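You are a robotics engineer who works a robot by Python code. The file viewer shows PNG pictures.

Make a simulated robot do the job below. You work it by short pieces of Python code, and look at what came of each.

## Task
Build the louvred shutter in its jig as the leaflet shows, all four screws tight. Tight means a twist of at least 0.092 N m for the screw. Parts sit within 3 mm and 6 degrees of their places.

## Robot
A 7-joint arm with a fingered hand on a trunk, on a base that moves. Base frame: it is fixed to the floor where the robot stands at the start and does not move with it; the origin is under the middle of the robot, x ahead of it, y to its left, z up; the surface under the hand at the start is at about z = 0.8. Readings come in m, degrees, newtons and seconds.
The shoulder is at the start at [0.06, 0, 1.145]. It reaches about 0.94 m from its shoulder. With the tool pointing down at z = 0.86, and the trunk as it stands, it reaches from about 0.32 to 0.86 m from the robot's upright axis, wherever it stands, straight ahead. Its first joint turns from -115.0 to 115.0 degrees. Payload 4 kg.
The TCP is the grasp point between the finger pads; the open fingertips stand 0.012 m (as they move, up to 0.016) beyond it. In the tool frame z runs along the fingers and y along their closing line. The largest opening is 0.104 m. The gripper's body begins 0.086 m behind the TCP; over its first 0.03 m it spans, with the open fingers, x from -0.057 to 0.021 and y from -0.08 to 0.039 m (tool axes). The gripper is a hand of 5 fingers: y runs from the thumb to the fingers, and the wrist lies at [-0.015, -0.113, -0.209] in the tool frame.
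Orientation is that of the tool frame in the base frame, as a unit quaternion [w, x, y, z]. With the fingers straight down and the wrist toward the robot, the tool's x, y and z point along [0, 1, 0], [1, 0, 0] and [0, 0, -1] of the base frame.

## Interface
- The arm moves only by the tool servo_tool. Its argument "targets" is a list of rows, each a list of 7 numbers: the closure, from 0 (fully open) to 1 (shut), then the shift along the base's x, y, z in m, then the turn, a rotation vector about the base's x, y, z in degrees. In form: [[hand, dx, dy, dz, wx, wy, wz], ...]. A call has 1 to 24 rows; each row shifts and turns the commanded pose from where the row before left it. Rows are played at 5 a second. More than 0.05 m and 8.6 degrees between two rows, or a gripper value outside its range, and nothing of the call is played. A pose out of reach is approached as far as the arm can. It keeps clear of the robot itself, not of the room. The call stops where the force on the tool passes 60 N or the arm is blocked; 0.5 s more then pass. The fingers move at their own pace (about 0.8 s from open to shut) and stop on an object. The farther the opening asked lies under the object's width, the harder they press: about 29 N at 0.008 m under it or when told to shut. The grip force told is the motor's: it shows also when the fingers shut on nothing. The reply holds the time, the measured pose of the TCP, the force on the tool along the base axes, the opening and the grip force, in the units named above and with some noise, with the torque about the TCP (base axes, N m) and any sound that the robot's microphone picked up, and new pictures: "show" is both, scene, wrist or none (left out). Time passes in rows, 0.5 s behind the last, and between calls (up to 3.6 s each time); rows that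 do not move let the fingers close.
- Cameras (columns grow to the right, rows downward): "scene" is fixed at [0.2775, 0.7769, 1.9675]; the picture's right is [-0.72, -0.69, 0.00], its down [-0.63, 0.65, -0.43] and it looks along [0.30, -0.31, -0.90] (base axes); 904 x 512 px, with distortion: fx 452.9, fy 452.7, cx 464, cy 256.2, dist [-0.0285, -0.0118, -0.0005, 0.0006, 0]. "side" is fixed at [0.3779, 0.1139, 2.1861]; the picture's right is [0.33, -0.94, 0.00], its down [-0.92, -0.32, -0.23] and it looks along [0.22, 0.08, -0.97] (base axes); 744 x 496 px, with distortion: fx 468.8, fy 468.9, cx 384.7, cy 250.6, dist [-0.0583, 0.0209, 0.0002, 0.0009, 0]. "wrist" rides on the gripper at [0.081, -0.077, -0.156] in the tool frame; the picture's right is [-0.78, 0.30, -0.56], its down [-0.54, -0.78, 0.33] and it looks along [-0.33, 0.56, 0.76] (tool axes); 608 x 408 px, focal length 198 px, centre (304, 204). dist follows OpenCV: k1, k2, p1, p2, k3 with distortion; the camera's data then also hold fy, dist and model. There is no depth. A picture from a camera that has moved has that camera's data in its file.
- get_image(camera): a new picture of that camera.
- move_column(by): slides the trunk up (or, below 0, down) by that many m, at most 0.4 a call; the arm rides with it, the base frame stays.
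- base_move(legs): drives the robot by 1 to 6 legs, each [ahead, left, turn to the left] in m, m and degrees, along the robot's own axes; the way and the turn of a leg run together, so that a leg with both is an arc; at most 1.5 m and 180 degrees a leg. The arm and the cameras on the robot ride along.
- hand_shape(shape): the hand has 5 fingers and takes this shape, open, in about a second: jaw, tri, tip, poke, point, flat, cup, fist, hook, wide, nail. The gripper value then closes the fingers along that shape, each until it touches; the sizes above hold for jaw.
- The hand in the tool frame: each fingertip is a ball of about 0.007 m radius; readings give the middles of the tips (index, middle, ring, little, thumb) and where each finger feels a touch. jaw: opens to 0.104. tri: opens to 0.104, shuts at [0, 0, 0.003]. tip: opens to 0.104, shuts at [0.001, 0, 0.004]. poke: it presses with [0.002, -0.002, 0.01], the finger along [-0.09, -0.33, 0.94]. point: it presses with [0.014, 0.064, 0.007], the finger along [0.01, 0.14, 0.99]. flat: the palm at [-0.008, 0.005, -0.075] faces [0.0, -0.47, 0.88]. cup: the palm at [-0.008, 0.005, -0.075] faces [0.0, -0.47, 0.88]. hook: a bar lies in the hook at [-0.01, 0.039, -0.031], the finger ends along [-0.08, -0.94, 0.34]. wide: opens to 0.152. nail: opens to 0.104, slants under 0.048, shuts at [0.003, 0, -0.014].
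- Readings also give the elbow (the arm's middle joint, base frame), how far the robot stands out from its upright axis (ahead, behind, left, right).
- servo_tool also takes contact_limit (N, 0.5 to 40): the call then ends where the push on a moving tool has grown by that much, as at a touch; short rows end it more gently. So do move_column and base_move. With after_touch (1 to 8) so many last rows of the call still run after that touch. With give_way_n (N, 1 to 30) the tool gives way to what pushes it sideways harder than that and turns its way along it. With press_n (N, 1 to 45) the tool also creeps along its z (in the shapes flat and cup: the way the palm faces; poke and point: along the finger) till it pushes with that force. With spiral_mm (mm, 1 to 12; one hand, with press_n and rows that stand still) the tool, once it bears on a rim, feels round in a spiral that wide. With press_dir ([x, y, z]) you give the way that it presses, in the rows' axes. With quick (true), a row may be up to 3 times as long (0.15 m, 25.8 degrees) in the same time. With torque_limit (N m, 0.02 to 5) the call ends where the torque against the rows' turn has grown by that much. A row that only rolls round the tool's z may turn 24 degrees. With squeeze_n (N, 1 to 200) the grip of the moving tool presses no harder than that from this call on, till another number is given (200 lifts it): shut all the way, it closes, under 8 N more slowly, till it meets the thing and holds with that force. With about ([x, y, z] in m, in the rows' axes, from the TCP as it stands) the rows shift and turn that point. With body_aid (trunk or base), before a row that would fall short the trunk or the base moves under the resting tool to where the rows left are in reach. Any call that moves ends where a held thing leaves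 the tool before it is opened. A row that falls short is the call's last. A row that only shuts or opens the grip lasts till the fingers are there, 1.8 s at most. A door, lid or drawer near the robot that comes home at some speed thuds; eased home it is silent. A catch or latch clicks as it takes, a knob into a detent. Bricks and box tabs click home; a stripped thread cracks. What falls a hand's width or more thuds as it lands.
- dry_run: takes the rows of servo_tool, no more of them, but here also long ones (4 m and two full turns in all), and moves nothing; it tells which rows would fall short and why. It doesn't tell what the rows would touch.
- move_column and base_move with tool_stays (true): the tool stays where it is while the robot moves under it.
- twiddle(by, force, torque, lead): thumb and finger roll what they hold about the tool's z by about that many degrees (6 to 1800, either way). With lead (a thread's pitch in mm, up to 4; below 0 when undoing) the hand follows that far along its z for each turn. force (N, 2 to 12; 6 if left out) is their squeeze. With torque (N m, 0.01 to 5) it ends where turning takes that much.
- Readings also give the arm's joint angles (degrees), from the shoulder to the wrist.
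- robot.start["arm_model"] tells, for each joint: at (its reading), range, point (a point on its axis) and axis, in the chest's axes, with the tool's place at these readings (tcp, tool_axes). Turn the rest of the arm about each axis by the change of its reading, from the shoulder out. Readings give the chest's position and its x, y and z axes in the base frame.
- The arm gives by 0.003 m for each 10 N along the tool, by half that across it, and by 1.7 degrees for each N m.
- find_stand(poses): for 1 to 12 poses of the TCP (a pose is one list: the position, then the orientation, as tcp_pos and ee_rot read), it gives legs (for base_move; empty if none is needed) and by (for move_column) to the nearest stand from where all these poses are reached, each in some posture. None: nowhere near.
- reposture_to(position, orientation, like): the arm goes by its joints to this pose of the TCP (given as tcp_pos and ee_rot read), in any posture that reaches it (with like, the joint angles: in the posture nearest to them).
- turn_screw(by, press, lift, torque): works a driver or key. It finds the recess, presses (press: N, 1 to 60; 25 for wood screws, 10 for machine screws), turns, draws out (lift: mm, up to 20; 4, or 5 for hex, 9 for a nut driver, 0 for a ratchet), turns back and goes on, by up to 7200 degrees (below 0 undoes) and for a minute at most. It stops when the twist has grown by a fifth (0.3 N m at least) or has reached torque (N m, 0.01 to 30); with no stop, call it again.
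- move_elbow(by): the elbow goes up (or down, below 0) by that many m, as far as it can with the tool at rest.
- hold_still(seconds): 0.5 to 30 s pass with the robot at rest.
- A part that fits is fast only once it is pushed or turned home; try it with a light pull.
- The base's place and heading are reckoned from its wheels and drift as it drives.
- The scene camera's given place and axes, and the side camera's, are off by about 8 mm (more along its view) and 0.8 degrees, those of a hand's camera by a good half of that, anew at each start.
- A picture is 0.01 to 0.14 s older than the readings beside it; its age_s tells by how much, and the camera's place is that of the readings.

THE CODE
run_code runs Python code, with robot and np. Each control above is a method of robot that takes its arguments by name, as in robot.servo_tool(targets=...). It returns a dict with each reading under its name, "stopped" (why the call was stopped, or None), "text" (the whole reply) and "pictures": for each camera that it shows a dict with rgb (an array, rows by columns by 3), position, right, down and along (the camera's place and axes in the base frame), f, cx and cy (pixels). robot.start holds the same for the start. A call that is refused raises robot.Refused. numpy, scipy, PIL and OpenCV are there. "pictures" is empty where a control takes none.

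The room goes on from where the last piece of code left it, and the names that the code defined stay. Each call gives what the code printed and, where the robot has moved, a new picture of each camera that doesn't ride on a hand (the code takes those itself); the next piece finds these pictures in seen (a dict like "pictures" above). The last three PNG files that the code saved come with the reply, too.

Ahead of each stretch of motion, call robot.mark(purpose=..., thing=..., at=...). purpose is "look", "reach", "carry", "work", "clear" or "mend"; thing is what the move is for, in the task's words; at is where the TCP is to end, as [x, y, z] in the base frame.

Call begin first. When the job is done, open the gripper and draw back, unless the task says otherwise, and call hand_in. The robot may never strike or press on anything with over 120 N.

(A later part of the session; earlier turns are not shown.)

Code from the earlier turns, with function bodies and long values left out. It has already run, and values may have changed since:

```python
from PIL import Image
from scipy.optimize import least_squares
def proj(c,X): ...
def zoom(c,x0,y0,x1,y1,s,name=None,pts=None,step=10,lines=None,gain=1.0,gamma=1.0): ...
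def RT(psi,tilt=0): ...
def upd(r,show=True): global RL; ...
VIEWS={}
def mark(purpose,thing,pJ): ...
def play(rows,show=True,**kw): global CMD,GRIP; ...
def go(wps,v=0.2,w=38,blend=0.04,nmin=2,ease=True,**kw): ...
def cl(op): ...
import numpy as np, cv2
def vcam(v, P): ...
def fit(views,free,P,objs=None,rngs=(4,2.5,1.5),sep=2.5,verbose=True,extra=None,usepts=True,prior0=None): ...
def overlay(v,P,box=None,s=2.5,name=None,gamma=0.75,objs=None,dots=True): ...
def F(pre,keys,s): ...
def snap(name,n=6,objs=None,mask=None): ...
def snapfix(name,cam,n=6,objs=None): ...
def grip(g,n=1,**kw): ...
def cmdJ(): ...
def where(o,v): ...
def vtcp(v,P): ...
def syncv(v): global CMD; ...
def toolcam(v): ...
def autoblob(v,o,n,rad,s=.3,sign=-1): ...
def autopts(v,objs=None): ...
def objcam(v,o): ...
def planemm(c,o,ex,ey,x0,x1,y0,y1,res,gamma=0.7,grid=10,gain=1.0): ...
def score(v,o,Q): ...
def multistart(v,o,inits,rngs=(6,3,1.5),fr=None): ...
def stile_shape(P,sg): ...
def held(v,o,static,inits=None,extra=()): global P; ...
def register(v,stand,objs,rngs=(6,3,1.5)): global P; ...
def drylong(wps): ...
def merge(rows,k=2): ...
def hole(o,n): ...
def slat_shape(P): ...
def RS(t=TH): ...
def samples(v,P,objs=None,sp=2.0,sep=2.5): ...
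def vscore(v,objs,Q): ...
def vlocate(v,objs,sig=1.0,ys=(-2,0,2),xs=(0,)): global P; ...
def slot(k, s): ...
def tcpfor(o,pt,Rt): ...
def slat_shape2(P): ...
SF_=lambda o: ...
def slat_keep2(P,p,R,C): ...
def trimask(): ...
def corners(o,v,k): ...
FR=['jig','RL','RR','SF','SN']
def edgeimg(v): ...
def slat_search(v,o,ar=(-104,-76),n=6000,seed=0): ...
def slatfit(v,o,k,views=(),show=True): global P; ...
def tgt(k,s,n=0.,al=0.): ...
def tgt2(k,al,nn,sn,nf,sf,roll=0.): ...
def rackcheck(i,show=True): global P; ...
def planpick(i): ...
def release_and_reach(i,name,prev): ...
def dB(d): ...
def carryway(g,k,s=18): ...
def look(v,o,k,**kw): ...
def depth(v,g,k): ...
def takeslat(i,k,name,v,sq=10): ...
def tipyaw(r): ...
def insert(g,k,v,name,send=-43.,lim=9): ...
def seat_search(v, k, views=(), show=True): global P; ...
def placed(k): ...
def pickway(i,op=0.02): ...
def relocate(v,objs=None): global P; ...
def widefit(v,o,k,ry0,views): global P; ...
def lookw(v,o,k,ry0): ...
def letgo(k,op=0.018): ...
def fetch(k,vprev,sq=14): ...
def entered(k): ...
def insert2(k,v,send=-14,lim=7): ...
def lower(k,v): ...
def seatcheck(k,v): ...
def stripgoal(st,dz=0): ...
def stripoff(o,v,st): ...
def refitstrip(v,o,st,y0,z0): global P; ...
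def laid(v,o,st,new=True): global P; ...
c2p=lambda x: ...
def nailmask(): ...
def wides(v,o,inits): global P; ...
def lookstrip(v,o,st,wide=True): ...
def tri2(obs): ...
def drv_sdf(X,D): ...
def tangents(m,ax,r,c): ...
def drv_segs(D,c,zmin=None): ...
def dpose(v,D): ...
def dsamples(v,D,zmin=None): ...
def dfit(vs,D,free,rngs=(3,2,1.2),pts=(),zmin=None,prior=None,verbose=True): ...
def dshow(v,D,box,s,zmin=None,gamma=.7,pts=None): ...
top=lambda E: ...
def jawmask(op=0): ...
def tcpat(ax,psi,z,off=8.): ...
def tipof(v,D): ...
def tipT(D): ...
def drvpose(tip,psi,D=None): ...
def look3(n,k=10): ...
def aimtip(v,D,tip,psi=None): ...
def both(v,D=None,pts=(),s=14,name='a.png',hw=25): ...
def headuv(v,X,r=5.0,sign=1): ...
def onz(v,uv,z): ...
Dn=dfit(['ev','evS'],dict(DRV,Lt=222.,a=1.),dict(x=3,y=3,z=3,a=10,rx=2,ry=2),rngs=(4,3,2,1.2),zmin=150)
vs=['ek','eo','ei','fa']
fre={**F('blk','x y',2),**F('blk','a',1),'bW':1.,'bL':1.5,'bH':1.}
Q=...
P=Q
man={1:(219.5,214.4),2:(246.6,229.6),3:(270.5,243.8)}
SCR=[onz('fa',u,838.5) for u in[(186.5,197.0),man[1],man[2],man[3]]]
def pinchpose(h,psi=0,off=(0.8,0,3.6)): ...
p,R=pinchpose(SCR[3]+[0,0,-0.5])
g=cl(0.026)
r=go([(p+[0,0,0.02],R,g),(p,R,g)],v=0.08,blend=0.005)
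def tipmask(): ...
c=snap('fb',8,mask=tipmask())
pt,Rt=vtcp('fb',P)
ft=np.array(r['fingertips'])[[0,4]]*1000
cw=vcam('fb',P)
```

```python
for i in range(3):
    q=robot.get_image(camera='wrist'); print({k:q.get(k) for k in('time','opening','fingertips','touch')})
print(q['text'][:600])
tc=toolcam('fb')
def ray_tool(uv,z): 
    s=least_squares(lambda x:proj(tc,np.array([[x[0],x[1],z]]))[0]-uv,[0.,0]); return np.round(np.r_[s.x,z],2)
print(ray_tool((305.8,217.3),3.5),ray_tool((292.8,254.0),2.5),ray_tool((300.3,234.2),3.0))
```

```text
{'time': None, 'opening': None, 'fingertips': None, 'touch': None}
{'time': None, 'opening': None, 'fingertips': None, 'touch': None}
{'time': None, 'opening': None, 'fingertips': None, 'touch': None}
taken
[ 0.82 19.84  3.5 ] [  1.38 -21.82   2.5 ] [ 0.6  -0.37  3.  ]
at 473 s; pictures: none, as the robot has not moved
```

```python
mark('reach','first screw',cmdJ()[0])
r=grip(1.0,1,squeeze_n=7); print(r['fingertips'],r.get('touch'))
c=snap('fc',8,mask=tipmask()); relocate('fc',FR+['k1','k2','blk']); pt,Rt=vtcp('fc',P); print(pt)
ft=np.array(r['fingertips'])[[0,4]]*1000
cw=vcam('fc',P)
Image.fromarray(zoom(c,255,195,335,275,12,step=10,gamma=.7,pts=proj(cw,np.vstack([SCR[3],ft@Rt.T+pt])))).save('a.png')
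```

```text
t 474.3 stop None p [0.4011, -0.0999, 0.8431] F [0.2, -2.0, 0.8] T [0.04, 0.0, 0.02] op 0.0017 gf 2.5 q [62.2, 53.5, -0.7, 96.7, -105.9, -34.3, 52.6]
   {'mean force': [-0.06, -0.49, 0.05], 'touch': [[0.0041, 0.0026, 0.002], None, None, None, [0.0042, -0.0021, -0.0003]], "joints allow a turn about the tool's z of": [20.0, -290.0]}
   J [-111.7 -389.4  843.4] rot(z,y,x) [-0.4   0.15  0.32] true-cmd [ 1.7 -2.   1.8] [ 0.32  0.15 -0.4 ]
[[0.0008, 0.0072, 0.0033], [-0.0091, -0.0037, -0.052], [-0.0254, -0.0064, -0.0606], [-0.0359, -0.007, -0.0651], [-0.0012, -0.0063, 0.0023]] [[0.0041, 0.0026, 0.002], None, None, None, [0.0042, -0.0021, -0.0003]]
    [(607, [-1.6, 1.3, -2.2]), (608, [-1.6, 1.3, -1.8]), (607, [-1.6, 1.3, -2.4]), (608, [-1.6, 1.3, -1.9]), (441, [2.1, 1.6, -2.6])]
   view off [-1.63  1.33 -1.89 -0.06 -0.04 -0.01]
[-113.23690618 -388.20285549  841.7001725 ]
at 474 s; pictures: scene, side, a.png
```

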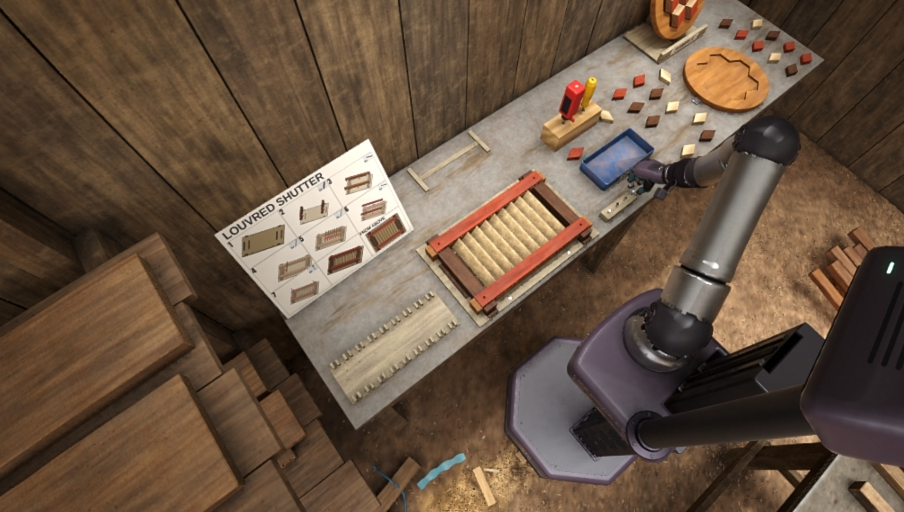

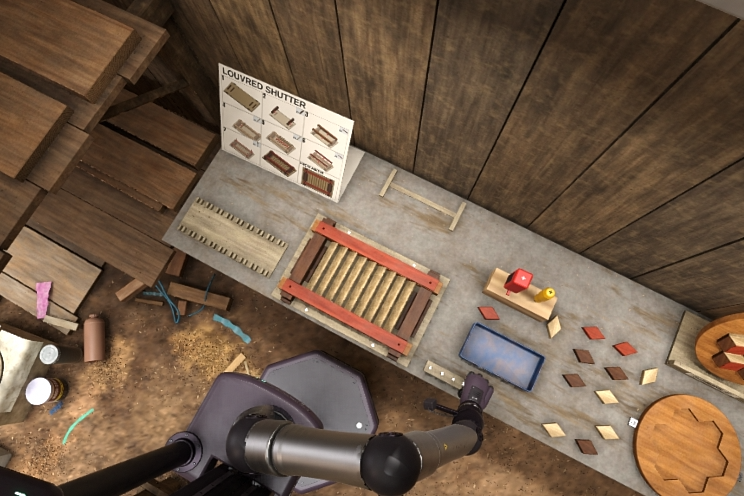

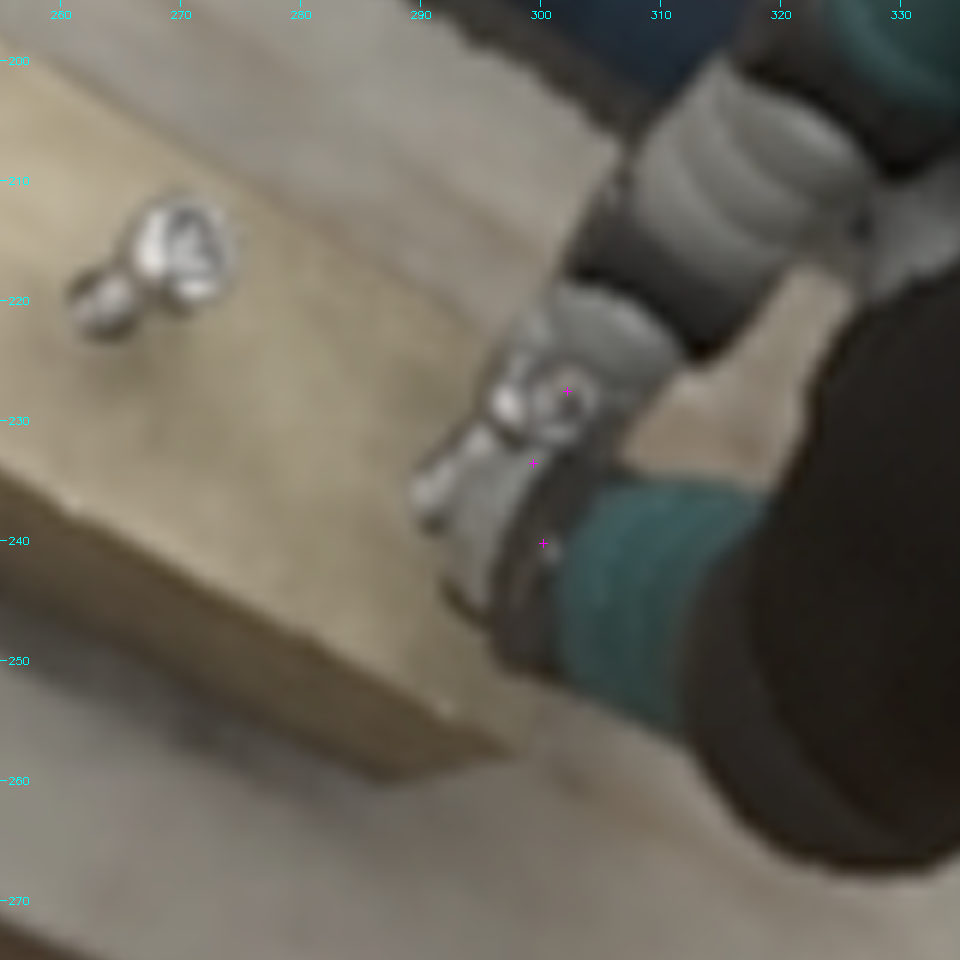

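```python
Image.fromarray(zoom(VIEWS['fb'],180,155,315,250,10,step=10,gamma=.8)).save('b.png')
mark('mend','first screw',cmdJ()[0])
r=play([[cl(0.008),0,0,0,0,0,0],[cl(0.016),0,0,0,0,0,0],[cl(0.026),0,0,0,0,0,0],[cl(0.026),0,0,0,0,0,0]]); print(r['fingertips'],r.get('touch'))
c=snap('fd',12,mask=tipmask()); relocate('fd',FR+['k1','k2','blk']); pt,Rt=vtcp('fd',P); print(pt)
ft=np.array(r['fingertips'])[[0,4]]*1000
cw=vcam('fd',P)
Image.fromarray(zoom(c,255,195,335,275,12,step=10,gamma=.7,pts=proj(cw,np.vstack([SCR[3],ft@Rt.T+pt])))).save('a.png')
```

```text
t 476.1 stop None p [0.4026, -0.0999, 0.8413] F [0.7, 0.3, -0.3] T [-0.01, -0.02, 0.0] op 0.0281 gf 0.1 q [62.2, 53.5, -0.7, 96.7, -105.9, -34.3, 52.6]
   {'mean force': [-0.03, -0.6, 0.09], "joints allow a turn about the tool's z of": [20.0, -290.0]}
   J [-111.2 -388.7  842.9] rot(z,y,x) [-0.41  0.11  0.25] true-cmd [ 2.2 -1.4  1.3] [ 0.25  0.11 -0.41]
[[0.0003, 0.0192, 0.0039], [-0.0091, -0.0042, -0.0475], [-0.0254, -0.0074, -0.0557], [-0.0358, -0.0071, -0.0617], [-0.0011, -0.0213, 0.0022]] None
    [(615, [-2.1, 1.5, -1.5]), (617, [-2.1, 1.5, -1.4]), (588, [-1.9, 1.1, -1.8]), (616, [-2.1, 1.5, -1.3]), (438, [1.5, 1.7, -1.8])]
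   view off [-2.1   1.51 -1.4  -0.02 -0.06 -0.  ]
[-113.1298717  -387.2690043   841.62326588]
at 476 s; pictures: scene, side, b.png, a.png
```

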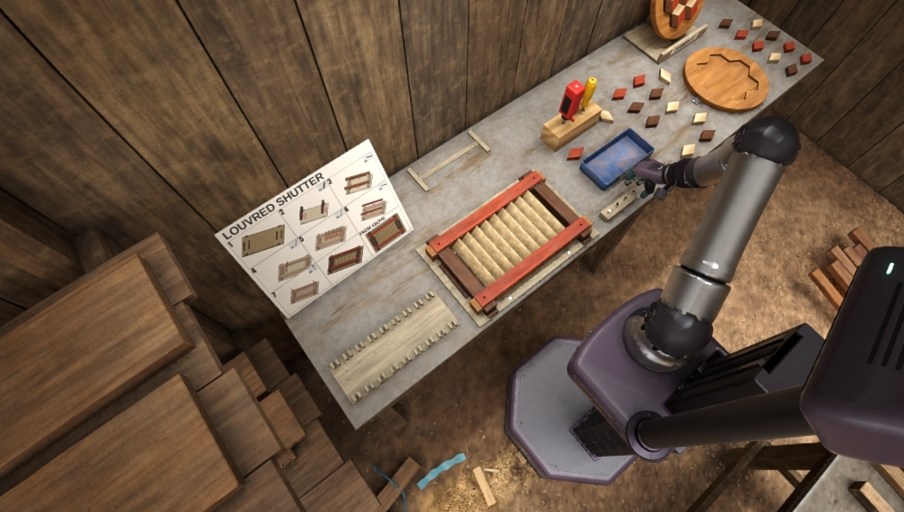

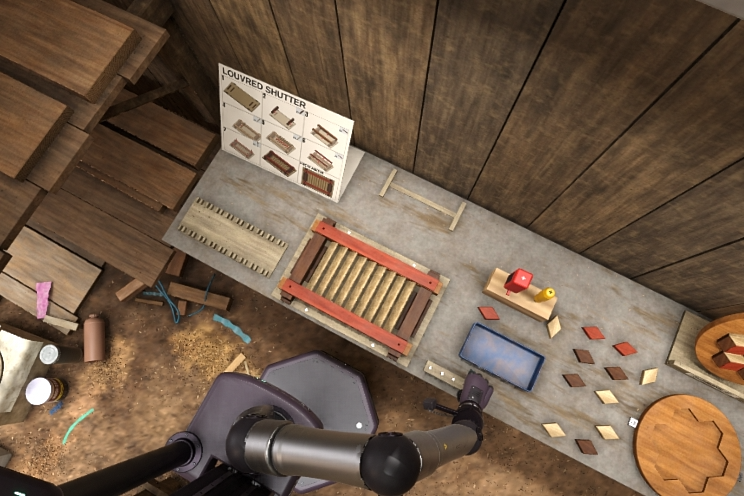

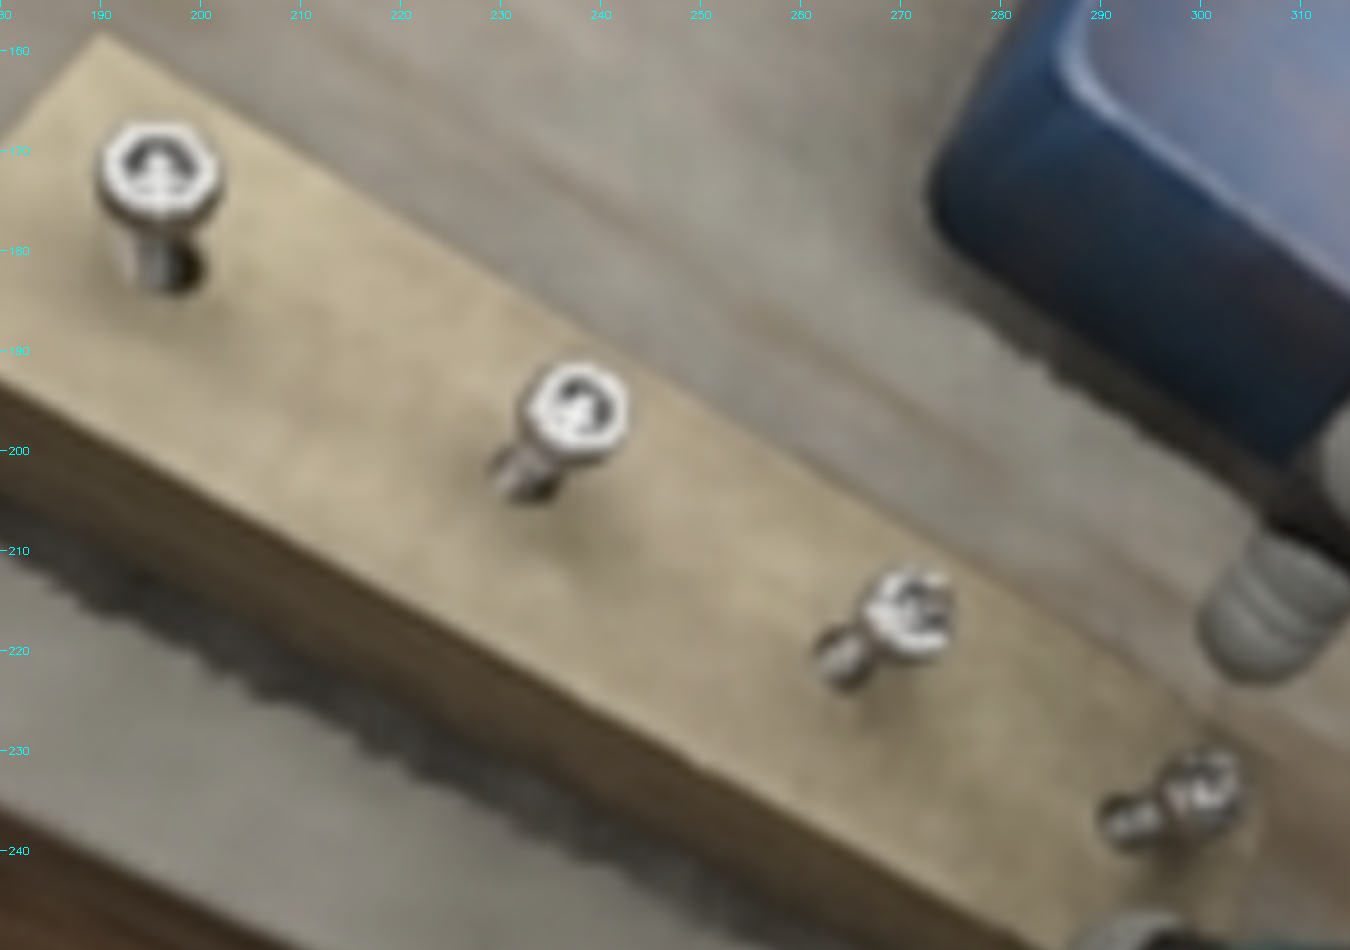

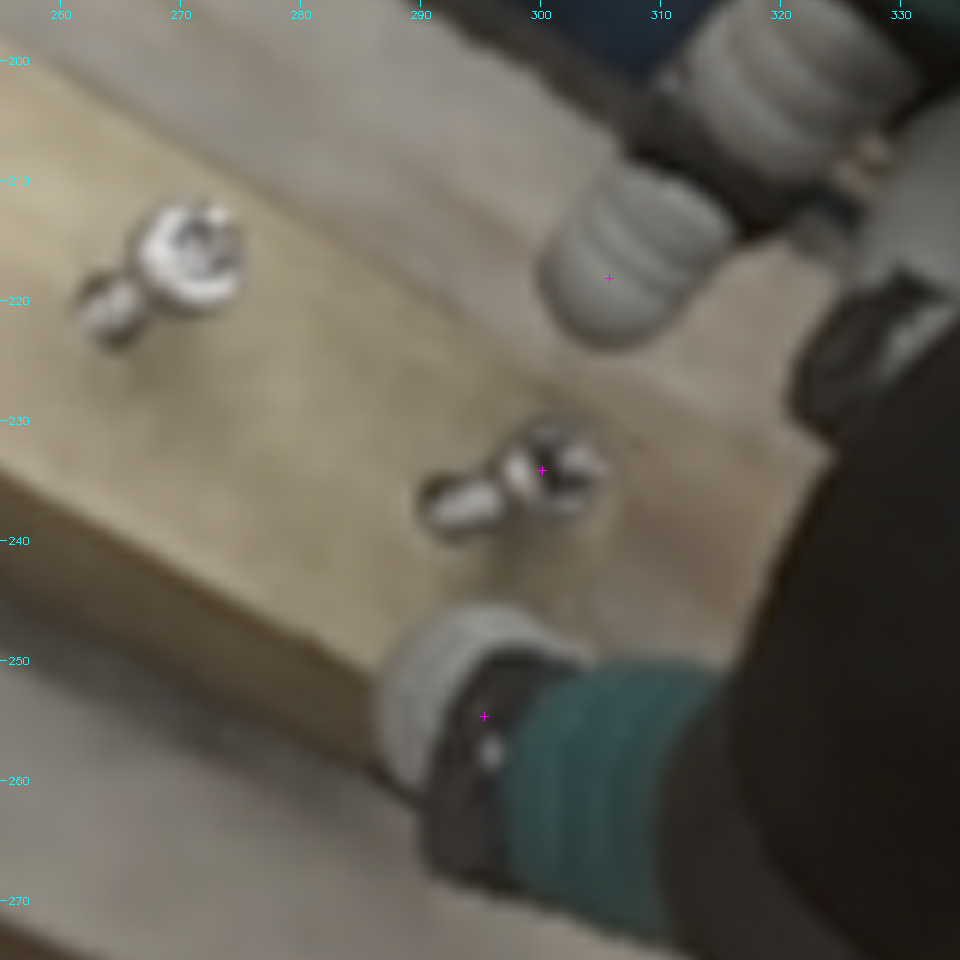

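```python
for nm,a,b in[('h0',(186.5,196.9),(195.8,172.0)),('h1',(219.5,214.3),(237.7,195.8)),('h2',(246.7,229.6),(271.2,215.9)),('h3',(270.5,243.8),(300.3,233.9)),('o0',(187.3,202.6),(197.0,181.6)),('o1',(215.7,218.5),(232.4,202.2)),('o2',(241.6,232.7),(264.3,220.8)),('o3',(265.5,245.7),(292.8,237.2))]:
    print(nm,tri2([('fa',a),('fb',b)]))
for z in(836,838,840,842):
    print(z,[np.round(onz('fb',u,z)[:2],1).tolist() for u in[(195.8,172.0),(237.7,195.8),(271.2,215.9),(300.3,233.9)]],[np.round(onz('ek',headuv('ek',SCR[i])[0],z)[:2],1).tolist() for i in(1,2,3)])
print([np.round(onz('fb',u,821.3)[:2],1).tolist() for u in[(197.0,181.6),(232.4,202.2),(264.3,220.8),(292.8,237.2)]])
cw=vcam('fb',P); th=np.linspace(0,2*np.pi,40)
ls=[]
for u in[(195.8,172.0),(237.7,195.8),(271.2,215.9)]:
    X=onz('fb',u,840)
    for dz in(0,-3.2): ls.append(proj(cw,X+np.c_[4.6*np.cos(th),4.6*np.sin(th),0*th+dz]))
Image.fromarray(zoom(VIEWS['fb'],182,160,282,230,13,step=10,gamma=.8,lines=ls)).save('a.png')
```

```text
h0 (array([-112.76, -280.95,  836.66]), array([-0.15, -0.05,  0.12,  0.04]))
h1 (array([-111.32, -318.18,  835.78]), array([-0.08, -0.08,  0.06,  0.06]))
h2 (array([-111.38, -353.17,  835.83]), array([-0.05, -0.09,  0.04,  0.07]))
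h3 (array([-113.53, -386.31,  838.96]), array([-0.03, -0.1 ,  0.02,  0.08]))
o0 (array([-111.36, -283.31,  819.22]), array([ 0.21,  0.08, -0.17, -0.06]))
o1 (array([-113.09, -317.78,  822.98]), array([ 0.03,  0.03, -0.03, -0.03]))
o2 (array([-113.7 , -351.91,  824.37]), array([ 0.09,  0.17, -0.07, -0.13]))
o3 (array([-113.75, -386.16,  824.84]), array([ 0.04,  0.14, -0.03, -0.11]))
836 [[-112.4, -280.7], [-111.4, -318.1], [-111.4, -353.1], [-111.9, -387.7]] [[-111.5, -320.5], [-111.3, -355.1], [-111.1, -390.2]]
838 [[-113.5, -281.1], [-112.5, -318.0], [-112.5, -352.5], [-113.0, -386.7]] [[-112.0, -320.0], [-111.9, -354.4], [-111.7, -389.3]]
840 [[-114.5, -281.5], [-113.5, -317.9], [-113.5, -352.0], [-114.0, -385.7]] [[-112.5, -319.4], [-112.4, -353.7], [-112.2, -388.3]]
842 [[-115.5, -281.8], [-114.5, -317.8], [-114.5, -351.4], [-115.0, -384.8]] [[-113.0, -318.9], [-112.9, -352.9], [-112.7, -387.4]]
[[-112.3, -283.7], [-112.3, -317.9], [-112.3, -352.8], [-112.2, -387.8]]
at 476 s; pictures: a.png
```

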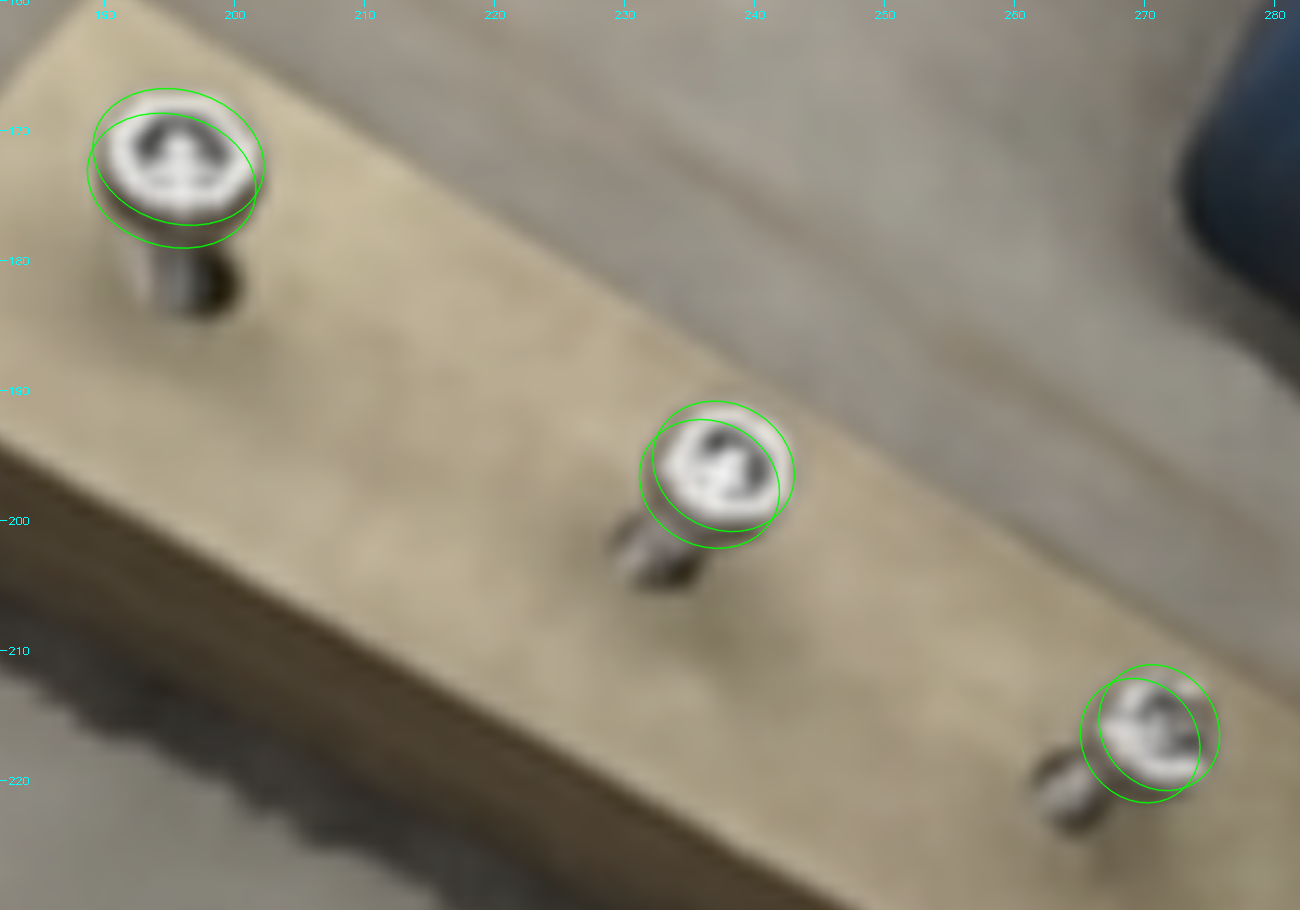

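```python
hd=onz('fd',(301.3,234.0),839.0); print(hd)
syncv('fd'); pc,Rc=cmdJ()
mark('mend','first screw',pc+[0,0,0.035])
r=go([(pc+[0,0,0.035],RT(0),None)],v=0.12)
r=upd(robot.hand_shape(shape='tri')); GRIP=0.0; print(r['fingertips'])
p,R=pinchpose(np.r_[hd[:2],835.0],off=(-0.1,1.8,3.5))
mark('mend','first screw',p)
g=cl(0.026)
r=go([(p+[0,0,0.032],R,cl(0.06)),(p+[0,0,0.018],R,g),(p,R,g)],v=0.04,blend=0.003)
print(r['fingertips'])
c=snap('fe',8,mask=tipmask()); relocate('fe',FR+['k1','k2','blk']); pt,Rt=vtcp('fe',P); print(pt)
ft=np.array(r['fingertips'])[[0,1,4]]*1000
cw=vcam('fe',P)
Image.fromarray(zoom(c,255,195,335,275,12,step=10,gamma=.7,pts=proj(cw,np.vstack([hd,ft@Rt.T+pt])))).save('a.png')
```

```text
[-112.94125375 -387.43461877  839.        ]
   seen-cmd [0.32 0.08 0.02] [ 0.22  0.05 -0.41]
t 477.6 stop None p [0.4028, -0.1005, 0.8767] F [0.1, -1.1, 0.4] T [0.0, -0.01, 0.02] op 0.0281 gf 0.0 q [60.2, 48.7, -3.3, 97.8, -109.4, -37.1, 57.8]
   {"joints allow a turn about the tool's z of": [250.0, -290.0]}
   J [-110.4 -388.7  877.2] rot(z,y,x) [0.27 0.2  0.26] true-cmd [ 2.7 -1.5  0.5] [0.26 0.2  0.27]
t 478.5 stop None p [0.403, -0.1006, 0.8768] F [-0.7, 0.7, -0.7] T [0.01, 0.05, -0.01] op 0.095 gf 0.1 q [60.2, 48.7, -3.3, 97.8, -109.4, -37.1, 57.8]
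[[0.0077, 0.0559, 0.0045], [-0.0092, 0.0544, 0.0036], [-0.0254, -0.0074, -0.0557], [-0.0358, -0.0071, -0.0617], [-0.0002, -0.0584, 0.0008]]
t 480.8 stop None p [0.4015, -0.0992, 0.8383] F [0.2, 1.1, 0.2] T [0.0, 0.03, -0.01] op 0.0275 gf 0.1 q [62.5, 53.8, -0.5, 96.5, -106.4, -34.5, 52.4]
   {"joints allow a turn about the tool's z of": [20.0, -290.0]}
   J [-111.4 -388.4  839.5] rot(z,y,x) [0.17 0.19 0.32] true-cmd [ 3.3 -1.1  1. ] [0.32 0.19 0.17]
[[0.0083, 0.0204, 0.0046], [-0.0098, 0.0205, 0.0043], [-0.0254, -0.0074, -0.0557], [-0.0371, -0.0083, -0.062], [-0.0001, -0.021, 0.0024]]
    [(593, [-3.0, 1.0, -1.6]), (597, [-3.0, 1.1, -1.4]), (583, [-2.9, 0.9, -1.9]), (598, [-3.0, 1.1, -1.4]), (428, [1.4, 1.4, -1.9])]
   view off [-3.03  1.08 -1.36 -0.02 -0.06 -0.03]
[-114.34459694 -387.46083549  838.24719577]
at 481 s; pictures: scene, side, a.png
```

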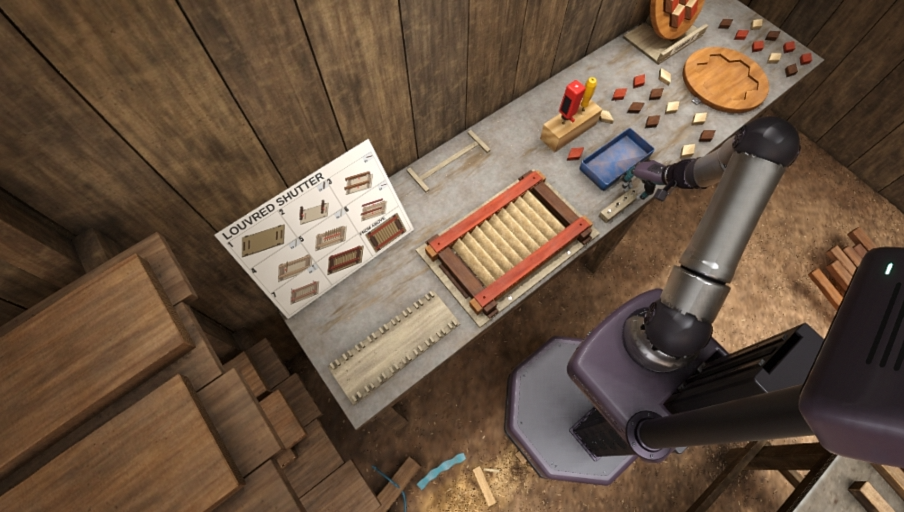

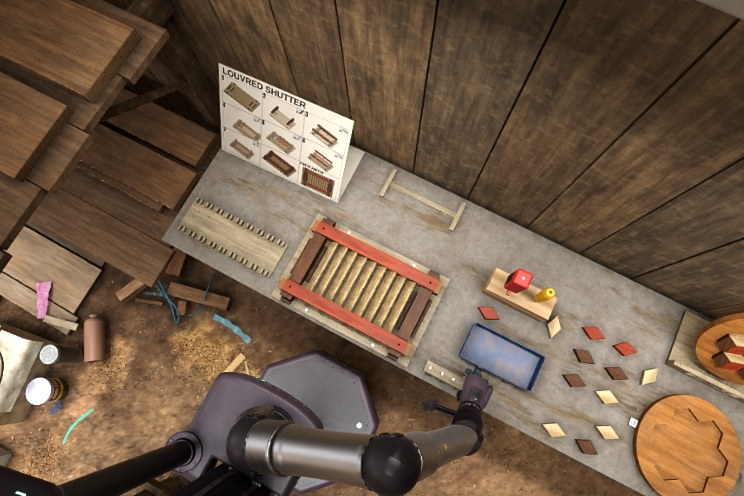

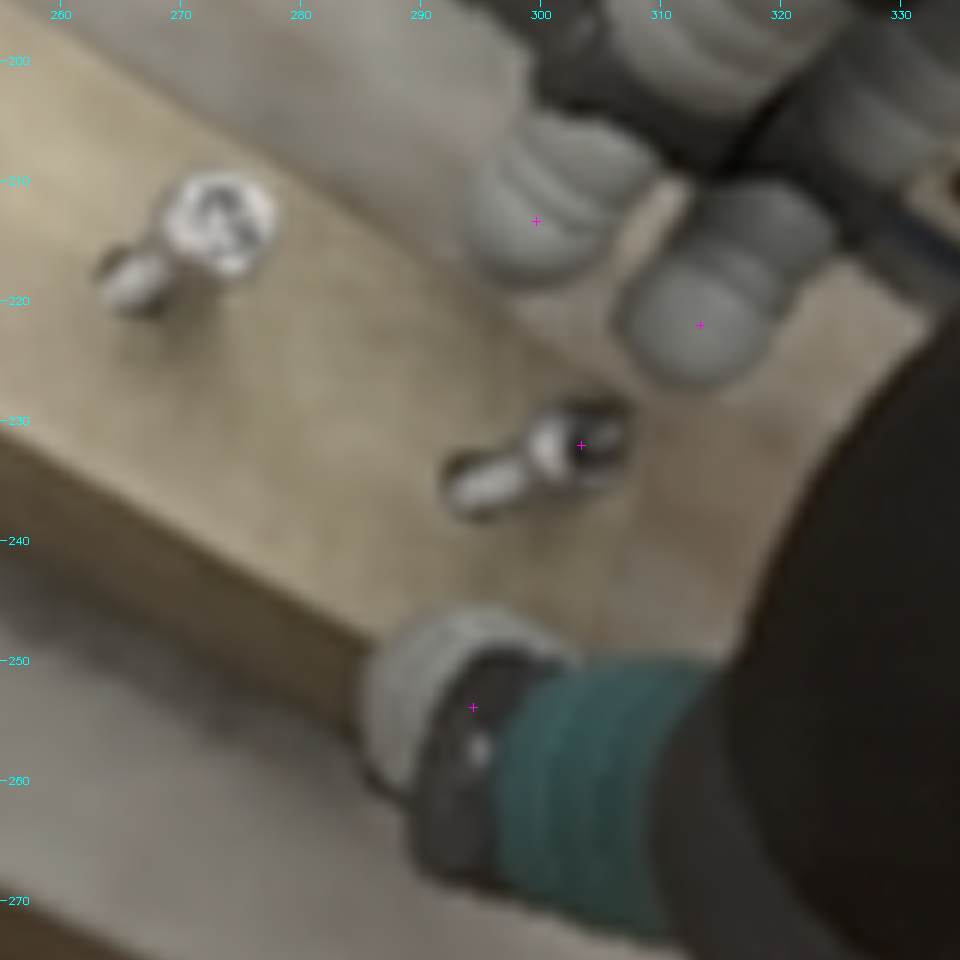

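```python
mark('reach','first screw',cmdJ()[0])
r=play([[cl(o),0,0,0,0,0,0] for o in(0.017,0.011,0.006)]+[[1.0,0,0,0,0,0,0]],squeeze_n=4); print(r['fingertips'],r.get('touch'))
def tipshow(v,r,pts=(),name='a.png',box=(255,195,335,275),s=12,lines=None):
    pt,Rt=vtcp(v,P); ft=np.array(r['fingertips'])[[0,1,4]]*1000
    Image.fromarray(zoom(VIEWS[v],*box,s,step=10,gamma=.7,pts=proj(vcam(v,P),np.vstack([ft@Rt.T+pt]+list(pts))),lines=lines)).save(name)
c=snap('ff',8,mask=tipmask()); relocate('ff',FR+['k1','k2','blk']); print(vtcp('ff',P)[0]); tipshow('ff',r,[hd])
```

```text
t 483.8 stop None p [0.4012, -0.0993, 0.8384] F [-0.3, 0.4, -0.6] T [0.0, 0.03, 0.0] op 0.0 gf 4.2 q [62.5, 53.8, -0.6, 96.5, -106.4, -34.5, 52.4]
   {'mean force': [-0.03, 0.03, -0.01], 'touch': [[0.0037, 0.0038, -0.0028], [-0.0044, 0.0054, -0.0005], None, None, [-0.0015, 0.0007, 0.0017]], "joints allow a turn about the tool's z of": [20.0, -290.0]}
   J [-111.8 -388.6  839.5] rot(z,y,x) [0.15 0.21 0.3 ] true-cmd [ 2.9 -1.2  1. ] [0.3  0.21 0.15]
[[0.0082, 0.0032, 0.0029], [-0.0095, 0.0054, 0.0044], [-0.0242, -0.0075, -0.0576], [-0.0357, -0.0083, -0.0639], [0.0, -0.0052, 0.0018]] [[0.0037, 0.0038, -0.0028], [-0.0044, 0.0054, -0.0005], None, None, [-0.0015, 0.0007, 0.0017]]
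    [(586, [-2.8, 1.0, -1.4]), (589, [-2.8, 1.1, -1.2]), (578, [-2.7, 0.9, -1.8]), (589, [-2.8, 1.1, -1.2]), (429, [1.0, 1.3, -1.7])]
   view off [-2.81  1.07 -1.21 -0.03 -0.06 -0.03]
[-114.48683132 -387.6078124   838.41772862]
at 484 s; pictures: scene, side, a.png
```

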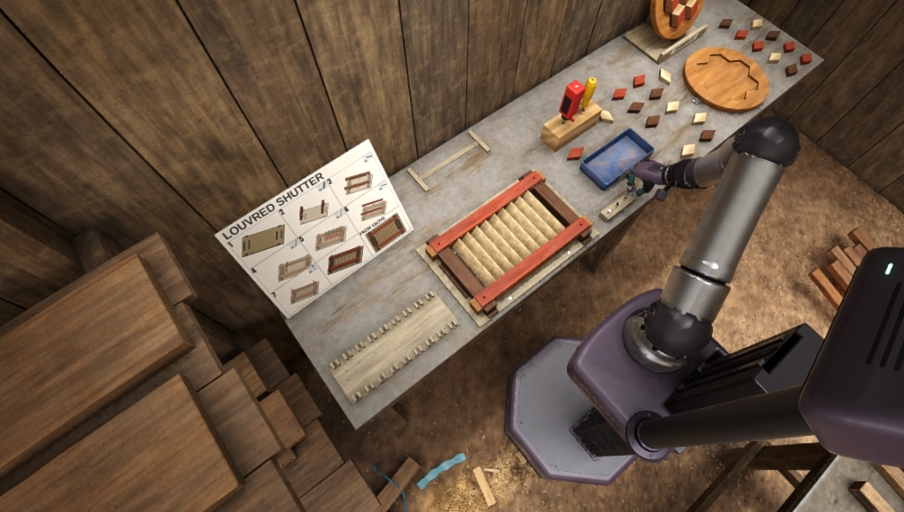

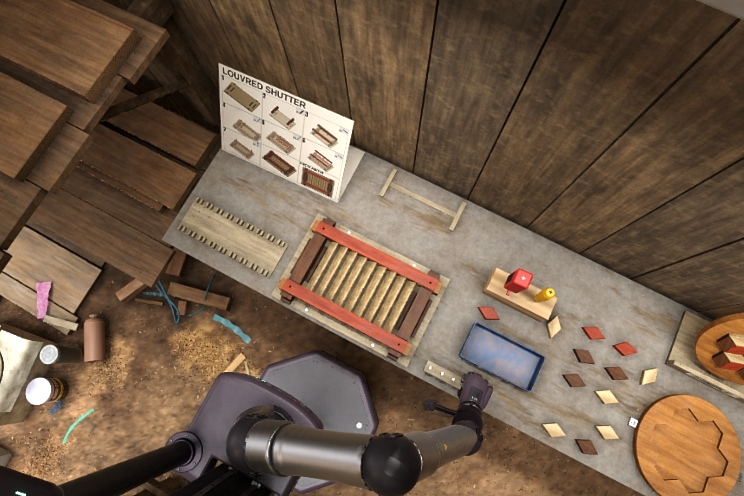

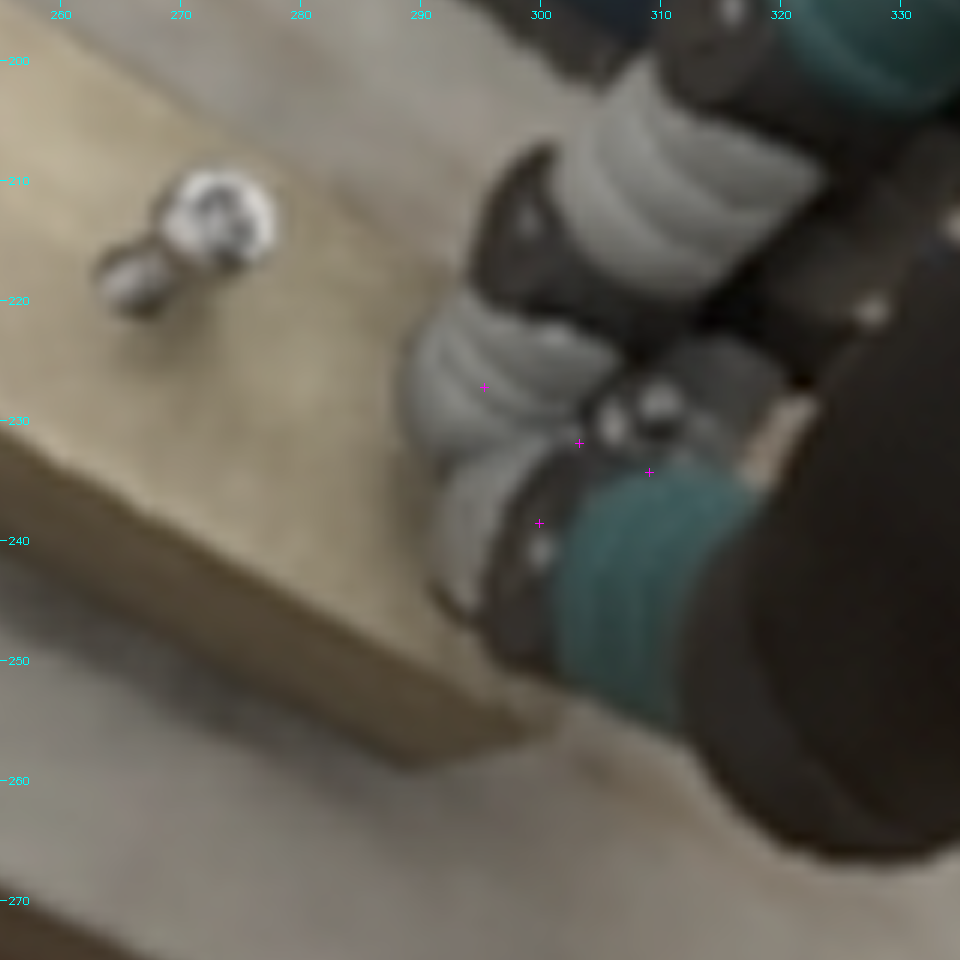

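```python
pc,Rc=cmdJ()
mark('carry','first screw',pc+[0,0,0.055])
r=go([(pc+[0,0,0.055],Rc,1.0)],v=0.04); print(r['fingertips'],r.get('touch'))
c=snap('fg',12,mask=tipmask()); relocate('fg',FR+['k1','k2','blk']); print(vtcp('fg',P)[0]); tipshow('fg',r,box=(255,195,335,275))
s=snapfix('fgS','scene',16); s['tcpview']='fg'; d=snapfix('fgD','side',8); d['tcpview']='fg'
pt,Rt=vtcp('fg',P); cs=vcam('fgS',P); u=proj(cs,pt[None])[0]
Image.fromarray(zoom(s,u[0]-25,u[1]-20,u[0]+20,u[1]+25,18,step=5,pts=proj(cs,np.array([pt+Rt@[0,2,z] for z in(0,10,20,30)])))).save('b.png')
```

```text
t 486.0 stop None p [0.4009, -0.0991, 0.8965] F [0.0, -0.9, -0.2] T [0.02, -0.01, 0.03] op 0.0 gf 2.7 q [59.5, 46.1, -4.5, 98.4, -111.2, -38.5, 60.4]
   {'touch': [None, [-0.0031, 0.006, -0.001], None, None, None], "joints allow a turn about the tool's z of": [250.0, -290.0]}
   J [-111.4 -389.7  895.2] rot(z,y,x) [0.2  0.23 0.25] true-cmd [ 3.3 -2.4  1.7] [0.25 0.23 0.2 ]
[[0.0082, 0.0032, 0.0029], [-0.0093, 0.0044, 0.0035], [-0.025, -0.006, -0.0607], [-0.0356, -0.0072, -0.0673], [-0.0005, -0.0039, 0.0015]] [None, [-0.0031, 0.006, -0.001], None, None, None]
    [(728, [-3.1, 1.8, -1.8]), (729, [-3.1, 1.8, -1.8]), (641, [-2.5, 2.0, -2.3]), (728, [-3.1, 1.8, -1.7]), (511, [1.4, 2.6, -2.7])]
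   view off [-3.13  1.84 -1.81  0.   -0.03 -0.02]
[-114.52052039 -387.87472286  893.46585345]
at 486 s; pictures: scene, side, a.png, b.png
```

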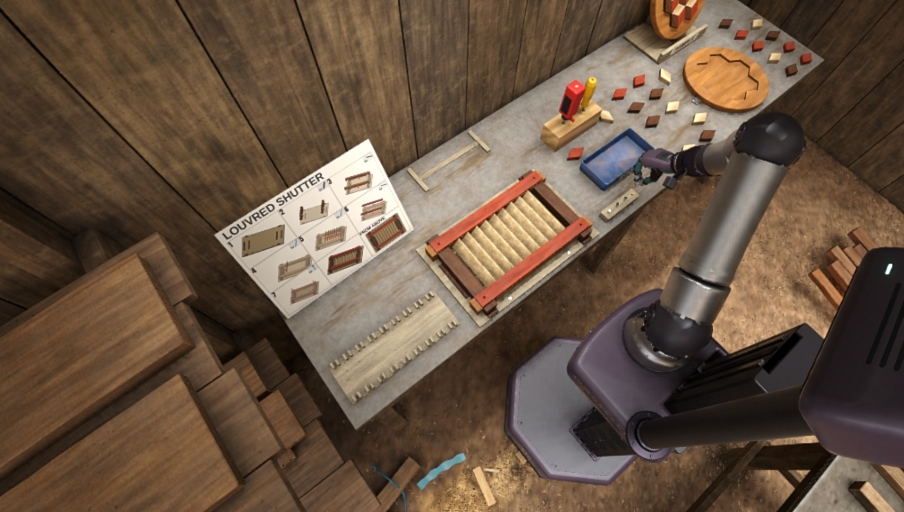

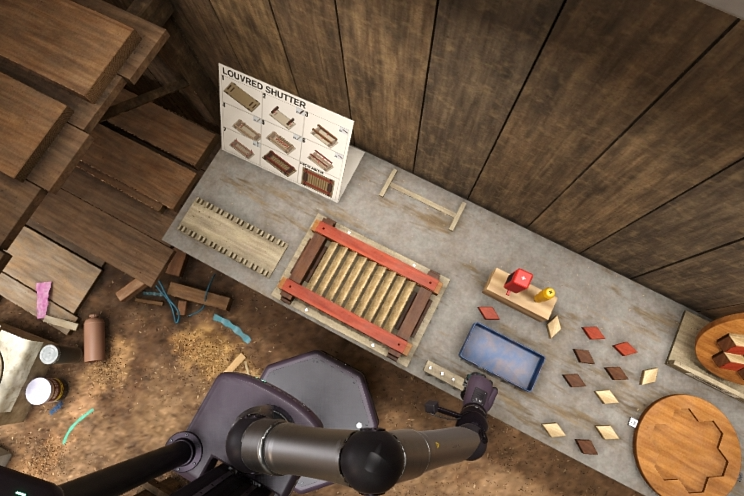

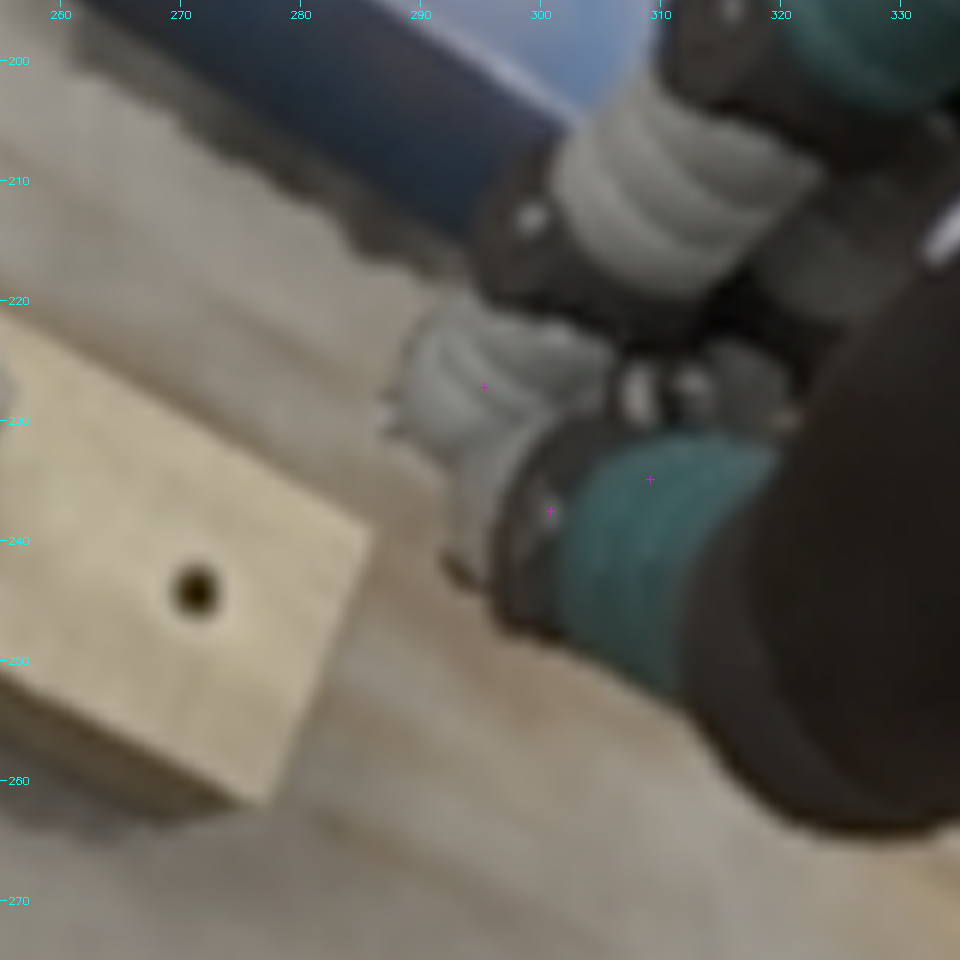

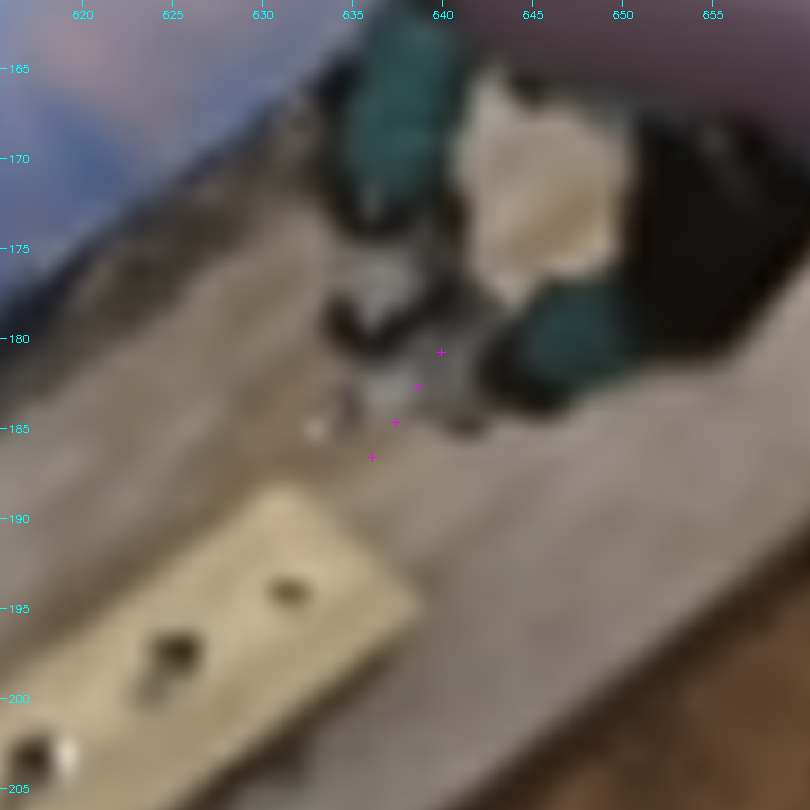

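```python
c=snap('fg',40,mask=tipmask()); s=snapfix('fgS','scene',40); s['tcpview']='fg'
pt,Rt=vtcp('fg',P)
X,e=tri2([('fg',(287.2,229.4)),('fgS',(633.0,185.0))]); print(X,e,Rt.T@(X-pt))
tc=toolcam('fg')
for z in(15,20,25,30): print(ray_tool((287.2,229.4),z))
for z in(-10,-7,-4): print(ray_tool((312.0,227.3),z))
f=VIEWS['fg']['f32']
Image.fromarray(zoom(c,280,215,325,250,24,step=5,gamma=.9)).save('a.png')
Image.fromarray(zoom(s,626,172,650,192,40,step=2,gamma=.9)).save('b.png')
```

```text
[-104.35 -383.15  863.83] [ 0.14 -0.07  0.02  0.4 ] [ 4.56139271 10.28882317 29.62060288]
[10.46  2.78 15.  ]
[ 8.48  5.29 20.  ]
[ 6.5   7.81 25.  ]
[ 4.53 10.32 30.  ]
[ -2.28   5.53 -10.  ]
[-3.93  7.36 -7.  ]
[-5.58  9.18 -4.  ]
at 486 s; pictures: a.png, b.png
```

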